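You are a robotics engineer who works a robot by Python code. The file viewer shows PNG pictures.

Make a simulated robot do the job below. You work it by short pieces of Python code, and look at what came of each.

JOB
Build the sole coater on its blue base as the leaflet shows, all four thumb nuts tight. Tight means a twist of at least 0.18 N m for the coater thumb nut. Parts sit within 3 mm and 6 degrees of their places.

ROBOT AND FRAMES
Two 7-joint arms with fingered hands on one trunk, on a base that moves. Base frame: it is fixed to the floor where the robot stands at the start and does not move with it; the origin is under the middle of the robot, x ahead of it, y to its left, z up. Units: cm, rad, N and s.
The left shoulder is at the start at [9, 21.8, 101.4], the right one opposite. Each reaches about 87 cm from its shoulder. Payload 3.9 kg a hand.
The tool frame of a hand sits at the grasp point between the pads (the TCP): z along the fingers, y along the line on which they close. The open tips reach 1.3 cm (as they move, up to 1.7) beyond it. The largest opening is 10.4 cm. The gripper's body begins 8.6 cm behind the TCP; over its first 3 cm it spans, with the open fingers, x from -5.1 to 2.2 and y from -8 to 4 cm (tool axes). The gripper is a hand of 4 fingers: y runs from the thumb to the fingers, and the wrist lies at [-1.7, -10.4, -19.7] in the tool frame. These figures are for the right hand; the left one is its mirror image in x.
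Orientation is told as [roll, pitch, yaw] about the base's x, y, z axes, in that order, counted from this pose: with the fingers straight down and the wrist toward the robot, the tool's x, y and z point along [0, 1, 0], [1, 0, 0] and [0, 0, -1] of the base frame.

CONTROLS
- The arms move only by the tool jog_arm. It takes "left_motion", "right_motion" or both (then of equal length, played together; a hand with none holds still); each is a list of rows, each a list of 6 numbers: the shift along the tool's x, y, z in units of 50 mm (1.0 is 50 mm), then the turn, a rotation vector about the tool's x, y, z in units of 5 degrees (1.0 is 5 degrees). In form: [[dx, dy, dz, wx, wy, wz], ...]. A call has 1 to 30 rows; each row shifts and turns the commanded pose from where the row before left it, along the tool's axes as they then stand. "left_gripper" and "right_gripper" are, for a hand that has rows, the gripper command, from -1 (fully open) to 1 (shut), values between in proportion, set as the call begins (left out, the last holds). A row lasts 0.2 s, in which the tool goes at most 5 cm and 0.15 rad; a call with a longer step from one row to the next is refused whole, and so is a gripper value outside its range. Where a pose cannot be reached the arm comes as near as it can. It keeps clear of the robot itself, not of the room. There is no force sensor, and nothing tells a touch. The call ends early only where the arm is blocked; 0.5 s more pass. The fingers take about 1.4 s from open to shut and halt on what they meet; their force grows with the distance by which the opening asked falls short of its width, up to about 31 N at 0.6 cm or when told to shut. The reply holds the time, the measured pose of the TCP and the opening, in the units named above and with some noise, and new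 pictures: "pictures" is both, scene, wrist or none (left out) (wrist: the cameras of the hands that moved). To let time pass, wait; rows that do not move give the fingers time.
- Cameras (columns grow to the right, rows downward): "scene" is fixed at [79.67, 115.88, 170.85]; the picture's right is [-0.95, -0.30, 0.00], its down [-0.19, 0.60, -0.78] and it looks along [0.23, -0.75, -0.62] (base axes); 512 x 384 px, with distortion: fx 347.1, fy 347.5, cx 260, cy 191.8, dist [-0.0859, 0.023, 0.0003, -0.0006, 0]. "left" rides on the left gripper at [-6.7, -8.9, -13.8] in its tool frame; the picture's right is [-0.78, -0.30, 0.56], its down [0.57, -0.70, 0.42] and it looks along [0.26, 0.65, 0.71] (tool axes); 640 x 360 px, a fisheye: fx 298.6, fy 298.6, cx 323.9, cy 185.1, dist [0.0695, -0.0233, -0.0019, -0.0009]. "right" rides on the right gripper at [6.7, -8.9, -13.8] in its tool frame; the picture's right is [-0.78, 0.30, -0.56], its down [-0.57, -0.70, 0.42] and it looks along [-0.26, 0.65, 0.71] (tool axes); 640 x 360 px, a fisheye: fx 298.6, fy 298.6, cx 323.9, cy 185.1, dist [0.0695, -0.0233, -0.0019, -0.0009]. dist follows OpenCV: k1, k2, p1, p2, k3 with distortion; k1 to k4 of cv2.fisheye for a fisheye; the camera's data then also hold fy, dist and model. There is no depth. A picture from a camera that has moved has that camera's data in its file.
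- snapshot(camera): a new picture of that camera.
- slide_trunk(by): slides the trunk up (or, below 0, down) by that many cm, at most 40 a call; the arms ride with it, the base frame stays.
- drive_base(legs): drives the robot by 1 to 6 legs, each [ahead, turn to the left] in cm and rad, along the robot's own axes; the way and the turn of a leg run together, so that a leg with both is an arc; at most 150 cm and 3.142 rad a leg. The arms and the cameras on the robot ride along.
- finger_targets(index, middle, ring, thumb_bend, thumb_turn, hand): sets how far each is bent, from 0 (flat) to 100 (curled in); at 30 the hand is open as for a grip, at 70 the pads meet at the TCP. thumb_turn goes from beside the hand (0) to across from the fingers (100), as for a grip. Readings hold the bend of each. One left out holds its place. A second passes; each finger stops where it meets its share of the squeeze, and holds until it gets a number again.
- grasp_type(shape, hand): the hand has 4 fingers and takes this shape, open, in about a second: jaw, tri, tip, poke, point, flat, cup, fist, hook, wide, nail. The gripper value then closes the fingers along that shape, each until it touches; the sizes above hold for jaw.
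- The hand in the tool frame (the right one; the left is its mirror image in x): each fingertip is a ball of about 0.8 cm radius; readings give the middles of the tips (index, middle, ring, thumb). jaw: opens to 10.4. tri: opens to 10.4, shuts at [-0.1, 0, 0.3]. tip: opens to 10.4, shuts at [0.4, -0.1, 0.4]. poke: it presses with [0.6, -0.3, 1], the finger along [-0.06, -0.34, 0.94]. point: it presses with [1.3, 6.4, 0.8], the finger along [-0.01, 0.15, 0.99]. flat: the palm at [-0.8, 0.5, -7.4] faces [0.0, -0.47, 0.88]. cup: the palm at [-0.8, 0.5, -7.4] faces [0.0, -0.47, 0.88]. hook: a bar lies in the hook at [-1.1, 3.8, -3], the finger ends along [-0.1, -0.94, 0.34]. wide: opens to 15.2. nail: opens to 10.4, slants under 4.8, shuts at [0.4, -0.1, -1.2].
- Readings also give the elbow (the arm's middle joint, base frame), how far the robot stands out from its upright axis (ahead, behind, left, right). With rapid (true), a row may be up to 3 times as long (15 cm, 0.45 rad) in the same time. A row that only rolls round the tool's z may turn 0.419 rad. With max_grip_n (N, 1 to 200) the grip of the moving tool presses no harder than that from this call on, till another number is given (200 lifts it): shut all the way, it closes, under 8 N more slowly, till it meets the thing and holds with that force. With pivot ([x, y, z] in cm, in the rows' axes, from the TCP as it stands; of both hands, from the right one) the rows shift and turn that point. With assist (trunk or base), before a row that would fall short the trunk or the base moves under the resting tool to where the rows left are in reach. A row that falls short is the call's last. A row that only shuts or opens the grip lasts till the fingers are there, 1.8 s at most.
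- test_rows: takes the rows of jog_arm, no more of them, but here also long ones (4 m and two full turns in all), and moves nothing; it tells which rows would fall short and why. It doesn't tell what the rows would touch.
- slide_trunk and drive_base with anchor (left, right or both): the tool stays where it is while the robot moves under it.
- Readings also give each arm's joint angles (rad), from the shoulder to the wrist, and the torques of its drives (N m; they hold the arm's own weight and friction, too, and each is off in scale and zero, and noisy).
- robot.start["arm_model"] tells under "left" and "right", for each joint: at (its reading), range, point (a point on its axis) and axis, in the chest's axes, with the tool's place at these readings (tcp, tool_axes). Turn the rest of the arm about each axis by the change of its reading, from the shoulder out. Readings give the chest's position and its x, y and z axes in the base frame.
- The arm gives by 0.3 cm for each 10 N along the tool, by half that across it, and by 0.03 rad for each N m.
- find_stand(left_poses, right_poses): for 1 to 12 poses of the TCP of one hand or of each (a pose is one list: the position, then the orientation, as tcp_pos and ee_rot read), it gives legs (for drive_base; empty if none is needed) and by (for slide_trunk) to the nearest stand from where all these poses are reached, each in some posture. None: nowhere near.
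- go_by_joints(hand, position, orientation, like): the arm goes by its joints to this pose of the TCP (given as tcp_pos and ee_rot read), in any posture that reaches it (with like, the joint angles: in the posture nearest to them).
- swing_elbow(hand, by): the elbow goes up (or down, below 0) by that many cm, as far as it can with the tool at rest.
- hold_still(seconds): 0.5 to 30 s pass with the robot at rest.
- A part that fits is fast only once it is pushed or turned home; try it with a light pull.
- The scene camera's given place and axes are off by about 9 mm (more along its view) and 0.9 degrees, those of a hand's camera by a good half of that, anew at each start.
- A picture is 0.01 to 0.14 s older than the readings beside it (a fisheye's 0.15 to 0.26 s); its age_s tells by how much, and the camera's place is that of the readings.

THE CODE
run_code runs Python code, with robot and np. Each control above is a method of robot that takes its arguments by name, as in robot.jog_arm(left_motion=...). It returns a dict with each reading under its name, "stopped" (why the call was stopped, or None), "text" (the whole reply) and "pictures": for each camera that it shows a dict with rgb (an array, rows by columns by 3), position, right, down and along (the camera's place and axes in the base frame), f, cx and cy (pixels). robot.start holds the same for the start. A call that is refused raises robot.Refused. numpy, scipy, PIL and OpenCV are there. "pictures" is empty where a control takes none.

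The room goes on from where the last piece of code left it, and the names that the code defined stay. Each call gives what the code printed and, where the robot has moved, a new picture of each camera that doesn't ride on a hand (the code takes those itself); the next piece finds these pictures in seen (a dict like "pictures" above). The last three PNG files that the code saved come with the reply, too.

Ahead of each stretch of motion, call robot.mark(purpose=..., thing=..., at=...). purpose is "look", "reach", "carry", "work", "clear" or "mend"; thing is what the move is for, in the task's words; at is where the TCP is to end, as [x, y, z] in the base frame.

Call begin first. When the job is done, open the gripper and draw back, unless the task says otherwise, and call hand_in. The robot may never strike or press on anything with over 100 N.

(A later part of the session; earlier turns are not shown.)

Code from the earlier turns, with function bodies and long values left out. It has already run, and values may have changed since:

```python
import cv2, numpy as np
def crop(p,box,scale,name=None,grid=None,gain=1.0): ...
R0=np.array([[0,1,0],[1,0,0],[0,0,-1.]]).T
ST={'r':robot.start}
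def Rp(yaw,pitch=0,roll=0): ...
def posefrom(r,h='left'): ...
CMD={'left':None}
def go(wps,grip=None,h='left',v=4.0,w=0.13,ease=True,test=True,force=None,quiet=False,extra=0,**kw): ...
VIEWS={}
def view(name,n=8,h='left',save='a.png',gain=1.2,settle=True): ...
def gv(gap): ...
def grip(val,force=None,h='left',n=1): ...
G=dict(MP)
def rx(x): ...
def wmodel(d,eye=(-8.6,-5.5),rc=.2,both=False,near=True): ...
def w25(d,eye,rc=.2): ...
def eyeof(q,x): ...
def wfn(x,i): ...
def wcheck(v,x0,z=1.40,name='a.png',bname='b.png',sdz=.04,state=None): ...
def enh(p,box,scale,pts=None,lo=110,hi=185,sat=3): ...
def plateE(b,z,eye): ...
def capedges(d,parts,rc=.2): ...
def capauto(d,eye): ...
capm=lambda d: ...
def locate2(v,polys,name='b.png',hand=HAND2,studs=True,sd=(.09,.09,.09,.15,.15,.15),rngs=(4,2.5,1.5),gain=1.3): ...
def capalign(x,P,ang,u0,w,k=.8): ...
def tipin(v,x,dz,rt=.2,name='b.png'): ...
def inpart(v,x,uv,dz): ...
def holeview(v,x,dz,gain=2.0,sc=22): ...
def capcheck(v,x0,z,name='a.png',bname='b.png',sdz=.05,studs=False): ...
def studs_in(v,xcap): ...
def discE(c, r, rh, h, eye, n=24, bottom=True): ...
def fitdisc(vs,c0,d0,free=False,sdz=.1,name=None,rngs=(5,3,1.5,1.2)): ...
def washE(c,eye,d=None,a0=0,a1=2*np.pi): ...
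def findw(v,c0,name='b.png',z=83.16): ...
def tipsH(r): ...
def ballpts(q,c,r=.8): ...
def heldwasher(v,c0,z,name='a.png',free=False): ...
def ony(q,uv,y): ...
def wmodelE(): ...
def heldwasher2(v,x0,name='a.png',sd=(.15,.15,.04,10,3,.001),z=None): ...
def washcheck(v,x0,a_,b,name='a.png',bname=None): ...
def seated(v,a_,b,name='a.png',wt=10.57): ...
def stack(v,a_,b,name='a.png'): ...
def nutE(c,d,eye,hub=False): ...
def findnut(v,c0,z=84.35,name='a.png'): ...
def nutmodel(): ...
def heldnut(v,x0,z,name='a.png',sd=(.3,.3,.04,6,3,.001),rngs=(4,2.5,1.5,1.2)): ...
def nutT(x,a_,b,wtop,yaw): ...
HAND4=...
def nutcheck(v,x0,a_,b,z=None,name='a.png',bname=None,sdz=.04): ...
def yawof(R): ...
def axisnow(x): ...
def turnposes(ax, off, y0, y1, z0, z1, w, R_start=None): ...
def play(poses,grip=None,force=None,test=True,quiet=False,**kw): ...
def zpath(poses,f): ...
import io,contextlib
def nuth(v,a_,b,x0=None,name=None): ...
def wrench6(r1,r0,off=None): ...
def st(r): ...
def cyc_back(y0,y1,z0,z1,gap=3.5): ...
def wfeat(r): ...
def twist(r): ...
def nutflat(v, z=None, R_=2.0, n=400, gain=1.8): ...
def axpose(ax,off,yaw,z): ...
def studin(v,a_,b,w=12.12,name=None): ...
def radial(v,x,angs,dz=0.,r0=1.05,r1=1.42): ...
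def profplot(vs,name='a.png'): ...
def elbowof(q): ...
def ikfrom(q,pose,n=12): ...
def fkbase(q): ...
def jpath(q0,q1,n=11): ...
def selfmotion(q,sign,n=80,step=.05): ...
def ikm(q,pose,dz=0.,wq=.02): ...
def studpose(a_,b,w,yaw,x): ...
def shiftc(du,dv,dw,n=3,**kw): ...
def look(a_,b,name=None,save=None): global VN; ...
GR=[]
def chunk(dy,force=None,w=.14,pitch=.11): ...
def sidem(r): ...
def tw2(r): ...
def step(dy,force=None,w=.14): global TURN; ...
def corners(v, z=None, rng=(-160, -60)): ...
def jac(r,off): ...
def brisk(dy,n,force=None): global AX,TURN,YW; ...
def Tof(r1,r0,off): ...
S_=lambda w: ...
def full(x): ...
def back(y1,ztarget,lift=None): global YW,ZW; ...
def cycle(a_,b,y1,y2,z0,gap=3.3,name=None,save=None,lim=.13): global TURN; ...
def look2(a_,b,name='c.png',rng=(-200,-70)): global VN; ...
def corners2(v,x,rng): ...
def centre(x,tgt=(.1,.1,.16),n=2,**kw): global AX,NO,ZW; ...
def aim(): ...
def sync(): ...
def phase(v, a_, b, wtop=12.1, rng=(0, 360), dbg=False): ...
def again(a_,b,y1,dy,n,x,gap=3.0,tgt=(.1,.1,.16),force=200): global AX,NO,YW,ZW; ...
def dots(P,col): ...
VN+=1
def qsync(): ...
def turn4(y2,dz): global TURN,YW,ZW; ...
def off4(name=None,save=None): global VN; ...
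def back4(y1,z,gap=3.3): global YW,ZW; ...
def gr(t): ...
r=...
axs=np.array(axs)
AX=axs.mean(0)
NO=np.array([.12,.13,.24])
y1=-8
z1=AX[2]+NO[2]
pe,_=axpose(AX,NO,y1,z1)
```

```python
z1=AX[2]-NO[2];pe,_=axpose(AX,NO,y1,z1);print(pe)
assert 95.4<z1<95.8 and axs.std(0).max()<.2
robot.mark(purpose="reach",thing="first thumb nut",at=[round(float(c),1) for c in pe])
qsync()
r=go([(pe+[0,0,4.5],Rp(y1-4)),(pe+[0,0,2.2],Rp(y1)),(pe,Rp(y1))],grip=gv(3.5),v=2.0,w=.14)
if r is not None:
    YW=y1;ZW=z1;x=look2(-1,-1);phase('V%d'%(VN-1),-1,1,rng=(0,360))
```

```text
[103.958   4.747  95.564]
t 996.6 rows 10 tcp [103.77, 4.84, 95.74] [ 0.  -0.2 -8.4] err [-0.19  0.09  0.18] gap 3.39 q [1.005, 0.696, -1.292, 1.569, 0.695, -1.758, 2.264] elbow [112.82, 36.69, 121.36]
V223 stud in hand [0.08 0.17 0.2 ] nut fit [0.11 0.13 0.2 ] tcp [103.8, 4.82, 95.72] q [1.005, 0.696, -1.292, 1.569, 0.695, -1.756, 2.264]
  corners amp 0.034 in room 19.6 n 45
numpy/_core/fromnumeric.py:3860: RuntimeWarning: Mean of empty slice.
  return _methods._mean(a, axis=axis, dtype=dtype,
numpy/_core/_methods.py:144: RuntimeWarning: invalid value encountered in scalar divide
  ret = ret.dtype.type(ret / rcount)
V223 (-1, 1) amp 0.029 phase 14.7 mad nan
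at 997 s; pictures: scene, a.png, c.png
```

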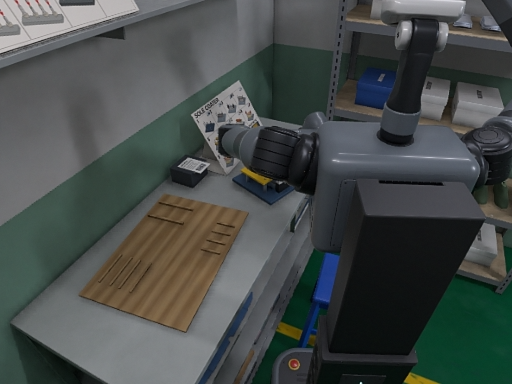

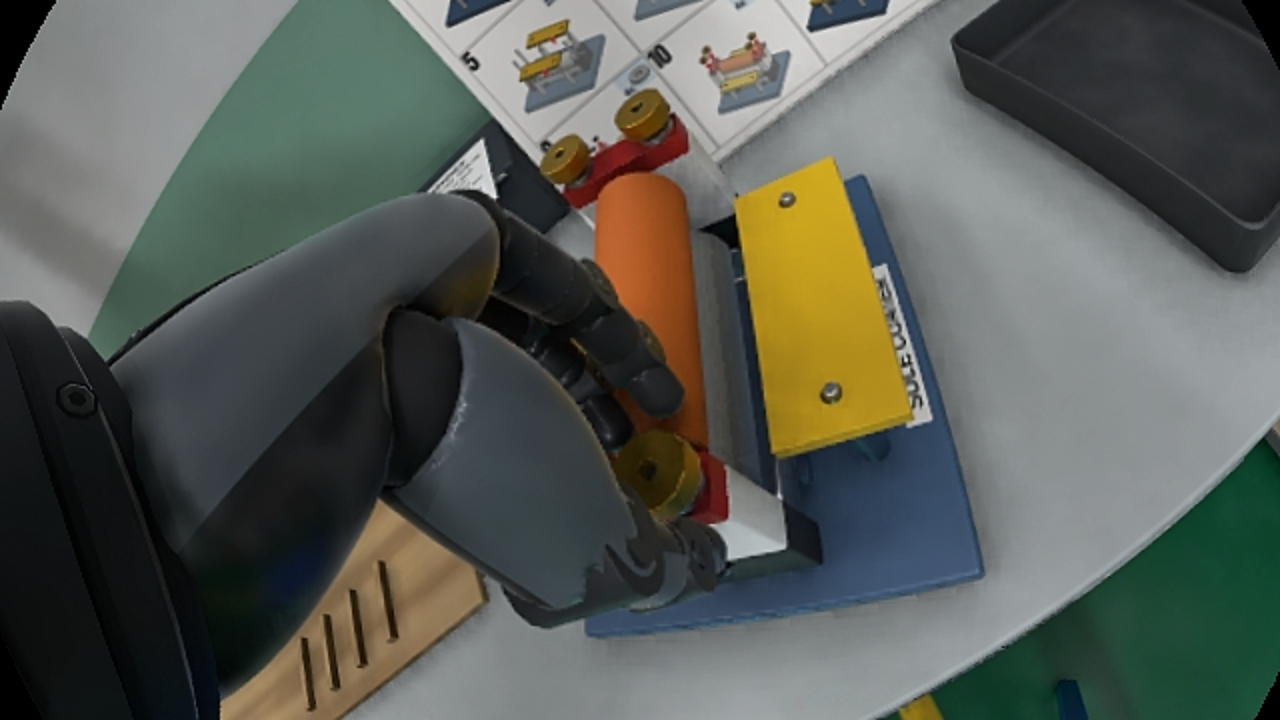

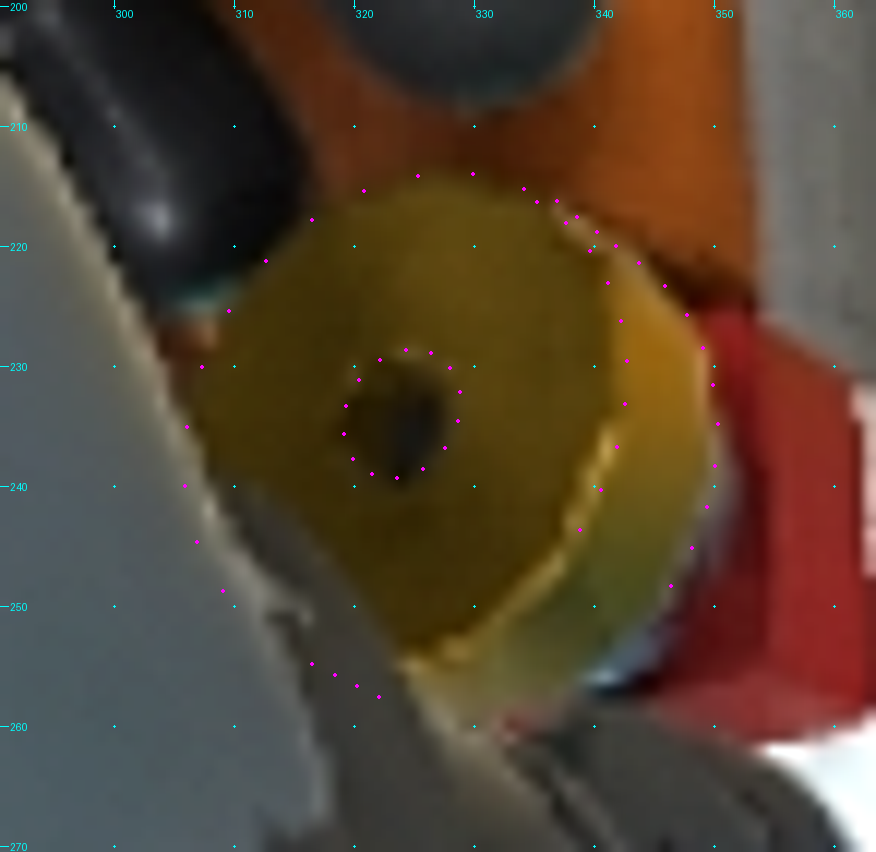

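```python
robot.mark(purpose="work",thing="first thumb nut",at=[104.0,4.8,95.6])
with contextlib.redirect_stdout(io.StringIO()): r=grip(1,200)
print('grip',r['left_tcp_pos'],r['left_fingertips'][0],r['left_fingertips'][1],r['left_fingertips'][3])
rg=brisk(52,3)
with contextlib.redirect_stdout(io.StringIO()): r=grip(gv(3.0))
x=look2(-1,-1);Tof(rg,ST['r'],[.05,.1]);print(YW)
```

```text
grip [103.82, 4.62, 95.65] [-0.78, 1.6, 0.33] [1.09, 1.54, 0.45] [0.06, -1.65, 0.33]
t 999.7 yaw [ -0.1   0.4 -60.4] tcp [103.69, 4.49, 95.56] tips [-0.74, 1.22, 0.18] [1.01, 1.55, 0.3] [-0.65, -1.39, 0.21] side [-0.24  0.23] twist 0.130
V224 stud in hand [0.03 0.3  0.19] nut fit [0.07 0.27 0.19] tcp [103.69, 4.75, 95.58] q [0.977, 1.016, -1.403, 1.834, 0.529, -1.134, 1.623]
  corners amp 0.014 in room 12.3 n 47
F [0.9 1.4 1.2] T raw 0.11 corrected 0.13 dt [-0.29 -0.23 -0.11]
-60
at 1002 s; pictures: scene, a.png, c.png
```

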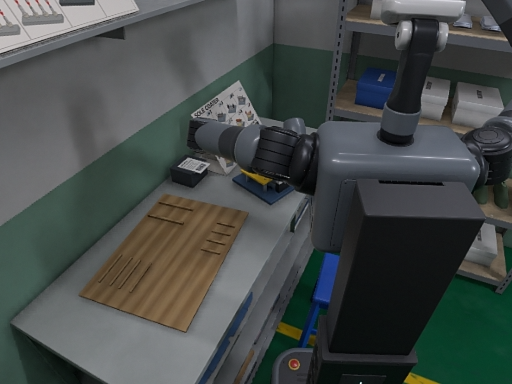

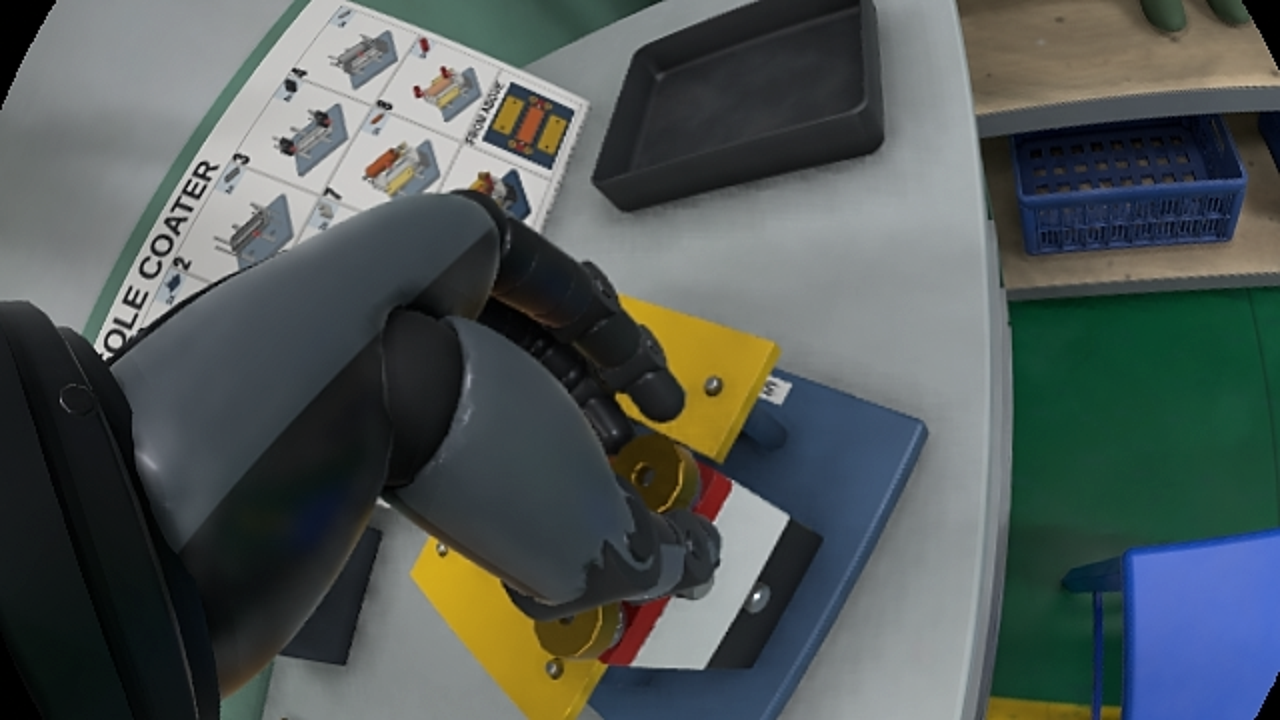

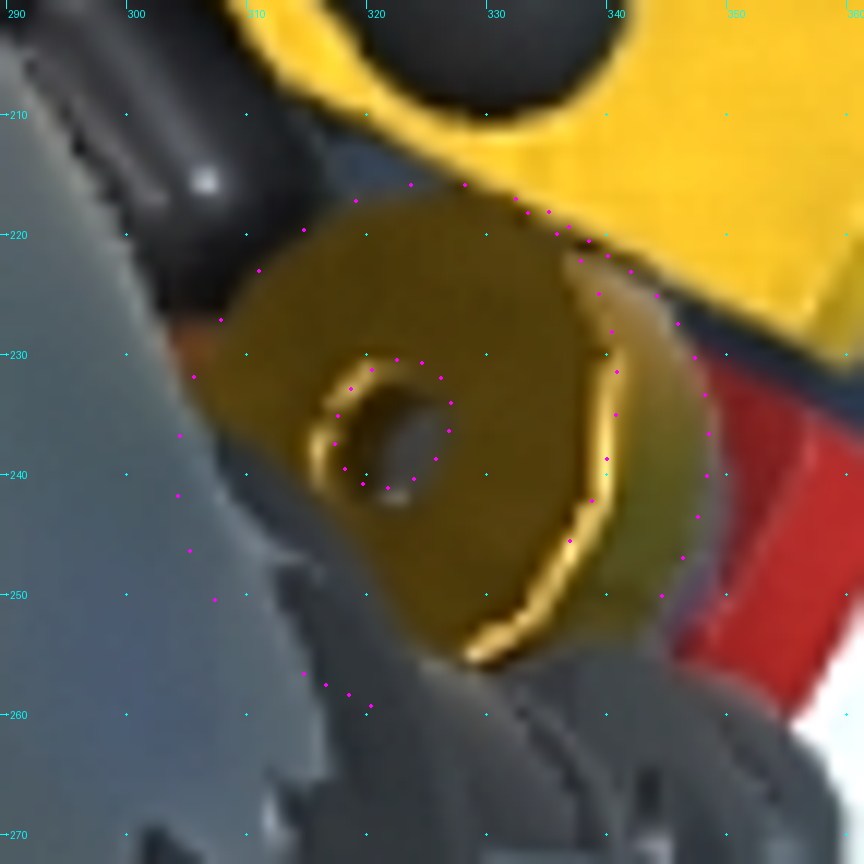

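```python
qsync()
x=again(-1,-1,-8,54,3,x,tgt=(.0,.07,.26));print(YW,AX)
```

```text
grip [104.11, 4.81, 95.72] [-0.82, 1.63, 0.32] [1.08, 1.44, 0.41] [0.01, -2.23, 0.33]
t 1006.7 yaw [  0.3   0.3 -62.6] tcp [103.61, 4.63, 95.47] tips [-0.79, 1.14, 0.3] [1.12, 1.39, 0.31] [-0.61, -1.6, 0.15] side [-0.23  0.37] twist 0.160
V225 stud in hand [-0.11 -0.02  0.23] nut fit [-0.05 -0.01  0.22] tcp [104.14, 4.74, 95.53] q [0.984, 1.03, -1.414, 1.838, 0.531, -1.108, 1.595]
  corners amp 0.018 in room 13.0 n 48
F [0.8 2.1 1.3] T raw 0.17 corrected 0.21 dt [-0.31 -0.32 -0.18]
-62 [104.12    4.847  95.56 ]
at 1009 s; pictures: scene, a.png, c.png
```

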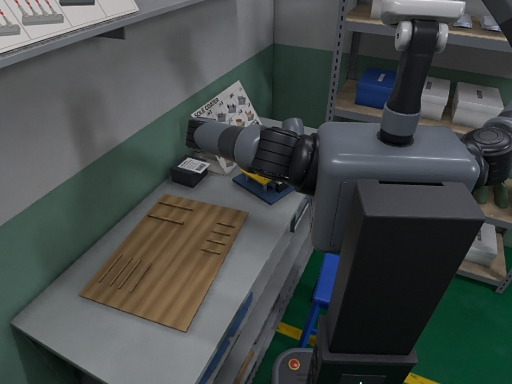

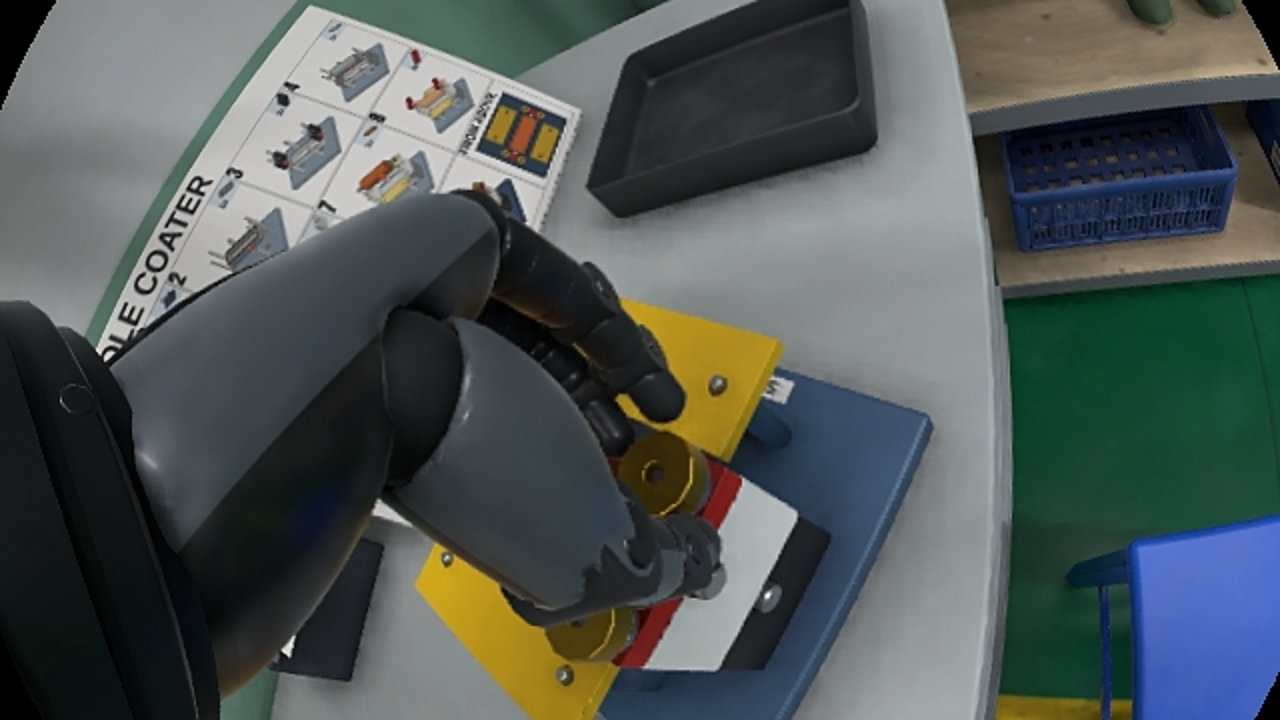

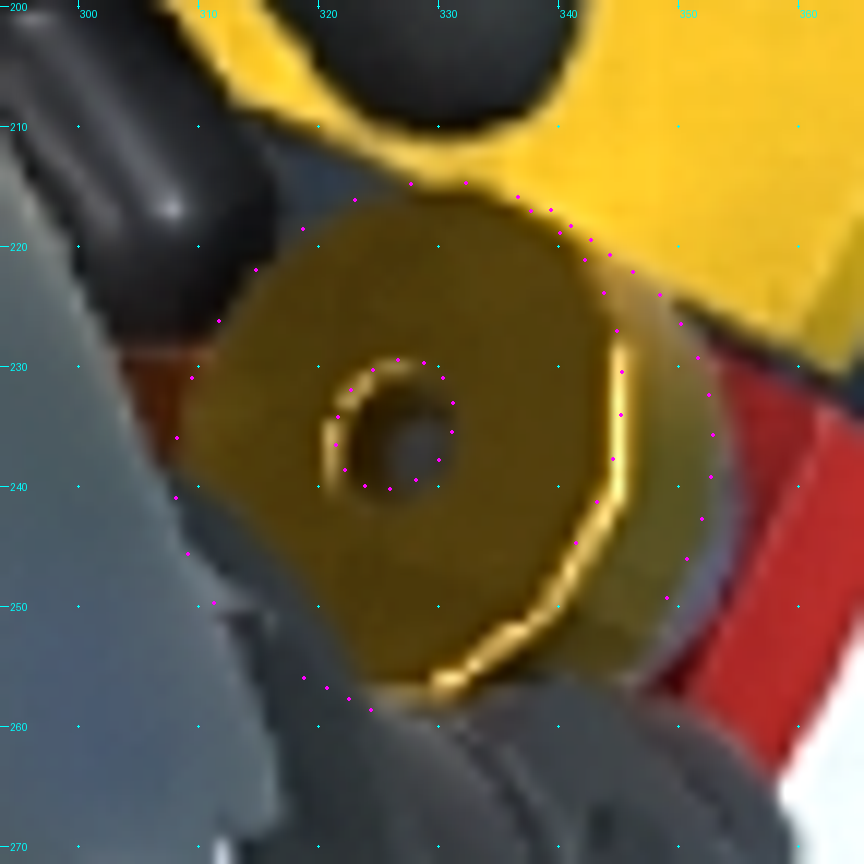

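```python
robot.mark(purpose="clear",thing="sole coater",at=[109,12,110])
qsync();p0=CMD['left'][0].copy()
r=go([(p0+[0,0,5.5],Rp(YW)),(np.array([109,12,110.]),Rp(-58))],grip=-1,v=3.0)
view('FIN3',24,save='a.png')
for a_,b in [(-1,-1),(-1,1),(1,1),(1,-1)]: phase('FIN2',a_,b);phase('FIN3',a_,b)
crop(VIEWS['FIN3'],(300,130,530,340),4,'b.png',None,1.2)
print(ST['r']['left_tcp_pos'],ST['r']['left_finger_gap'])
```

```text
t 1010.5 rows 7 tcp [109.06, 12.16, 109.96] [ -0.1  -0.2 -58.6] err [ 0.06  0.16 -0.04] gap 9.68 q [1.044, 1.48, -1.22, 2.271, 0.812, -1.236, 1.538] elbow [123.61, 51.42, 134.19]
FIN2 (-1, -1) amp 0.018 phase 18.3 mad 0.010
FIN3 (-1, -1) amp 0.014 phase 10.6 mad 0.011
FIN2 (-1, 1) amp 0.014 phase 26.1 mad 0.012
FIN3 (-1, 1) amp 0.007 phase 27.1 mad 0.018
FIN2 (1, 1) amp 0.011 phase 2.1 mad 0.014
FIN3 (1, 1) amp 0.019 phase 9.3 mad 0.008
FIN2 (1, -1) amp 0.024 phase 10.7 mad 0.014
FIN3 (1, -1) amp 0.014 phase 4.5 mad 0.008
[109.04, 12.14, 109.93] 9.68
at 1017 s; pictures: scene, a.png, b.png
```

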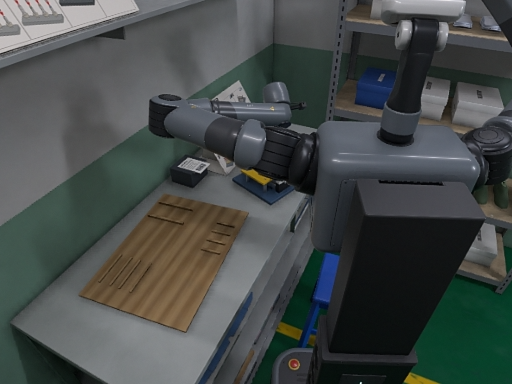

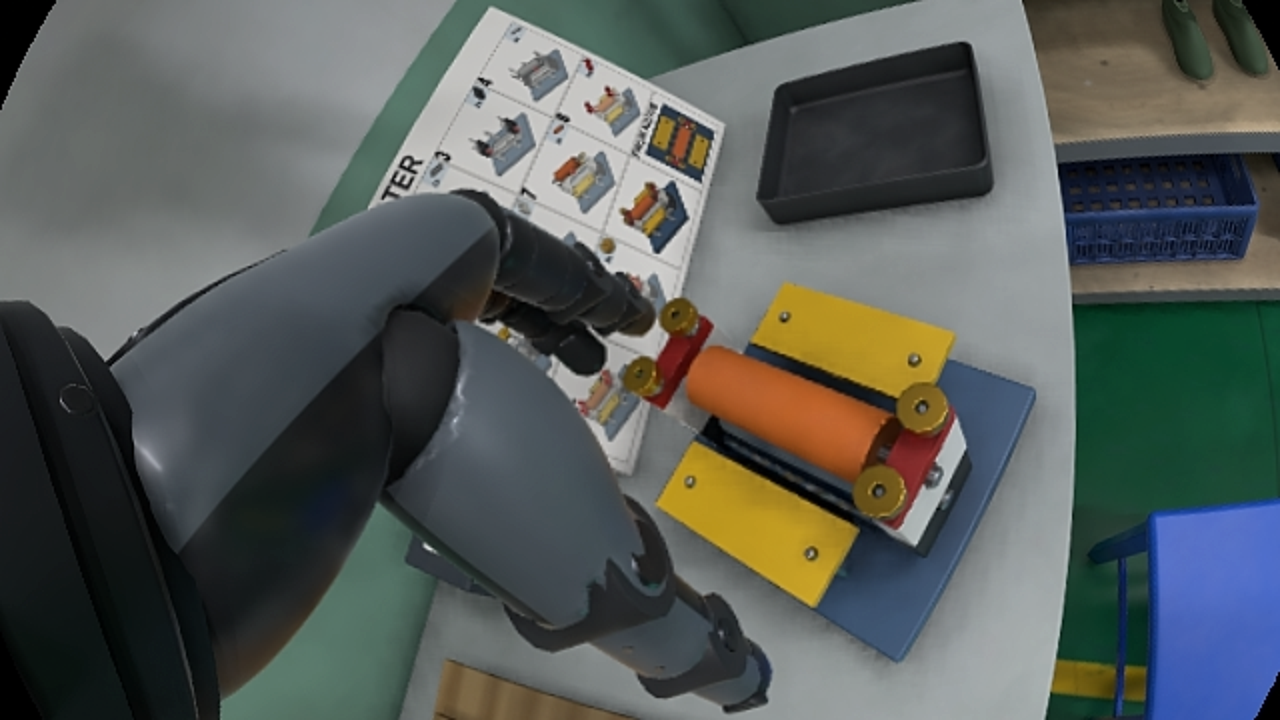

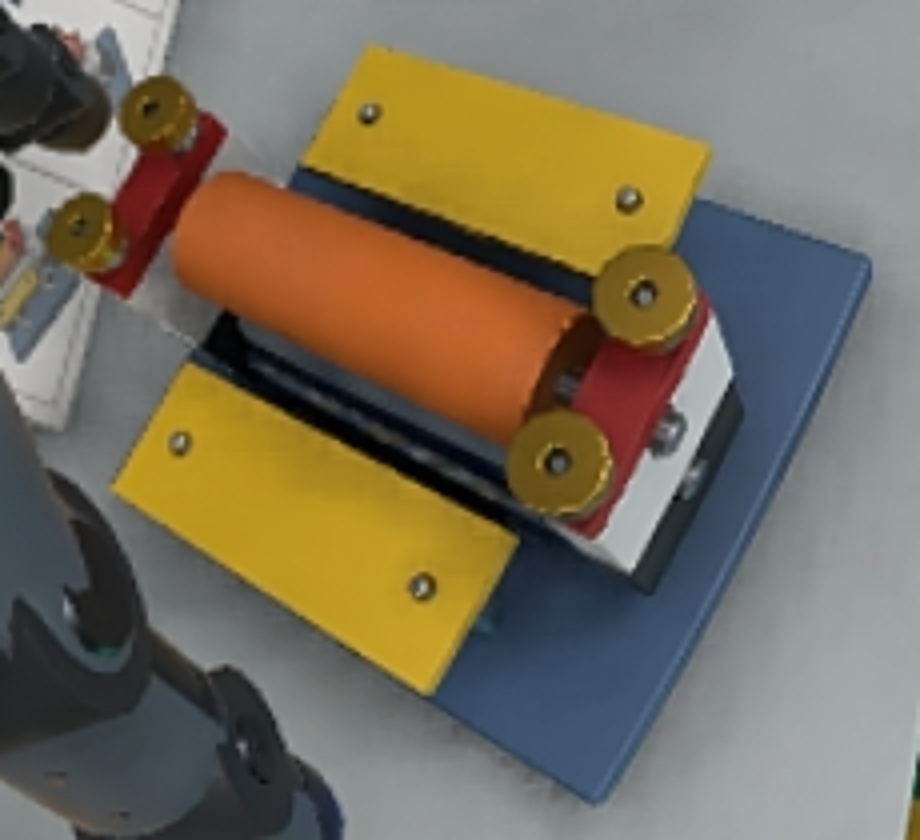

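Request:
hand_in()

```text
Handed in.
```

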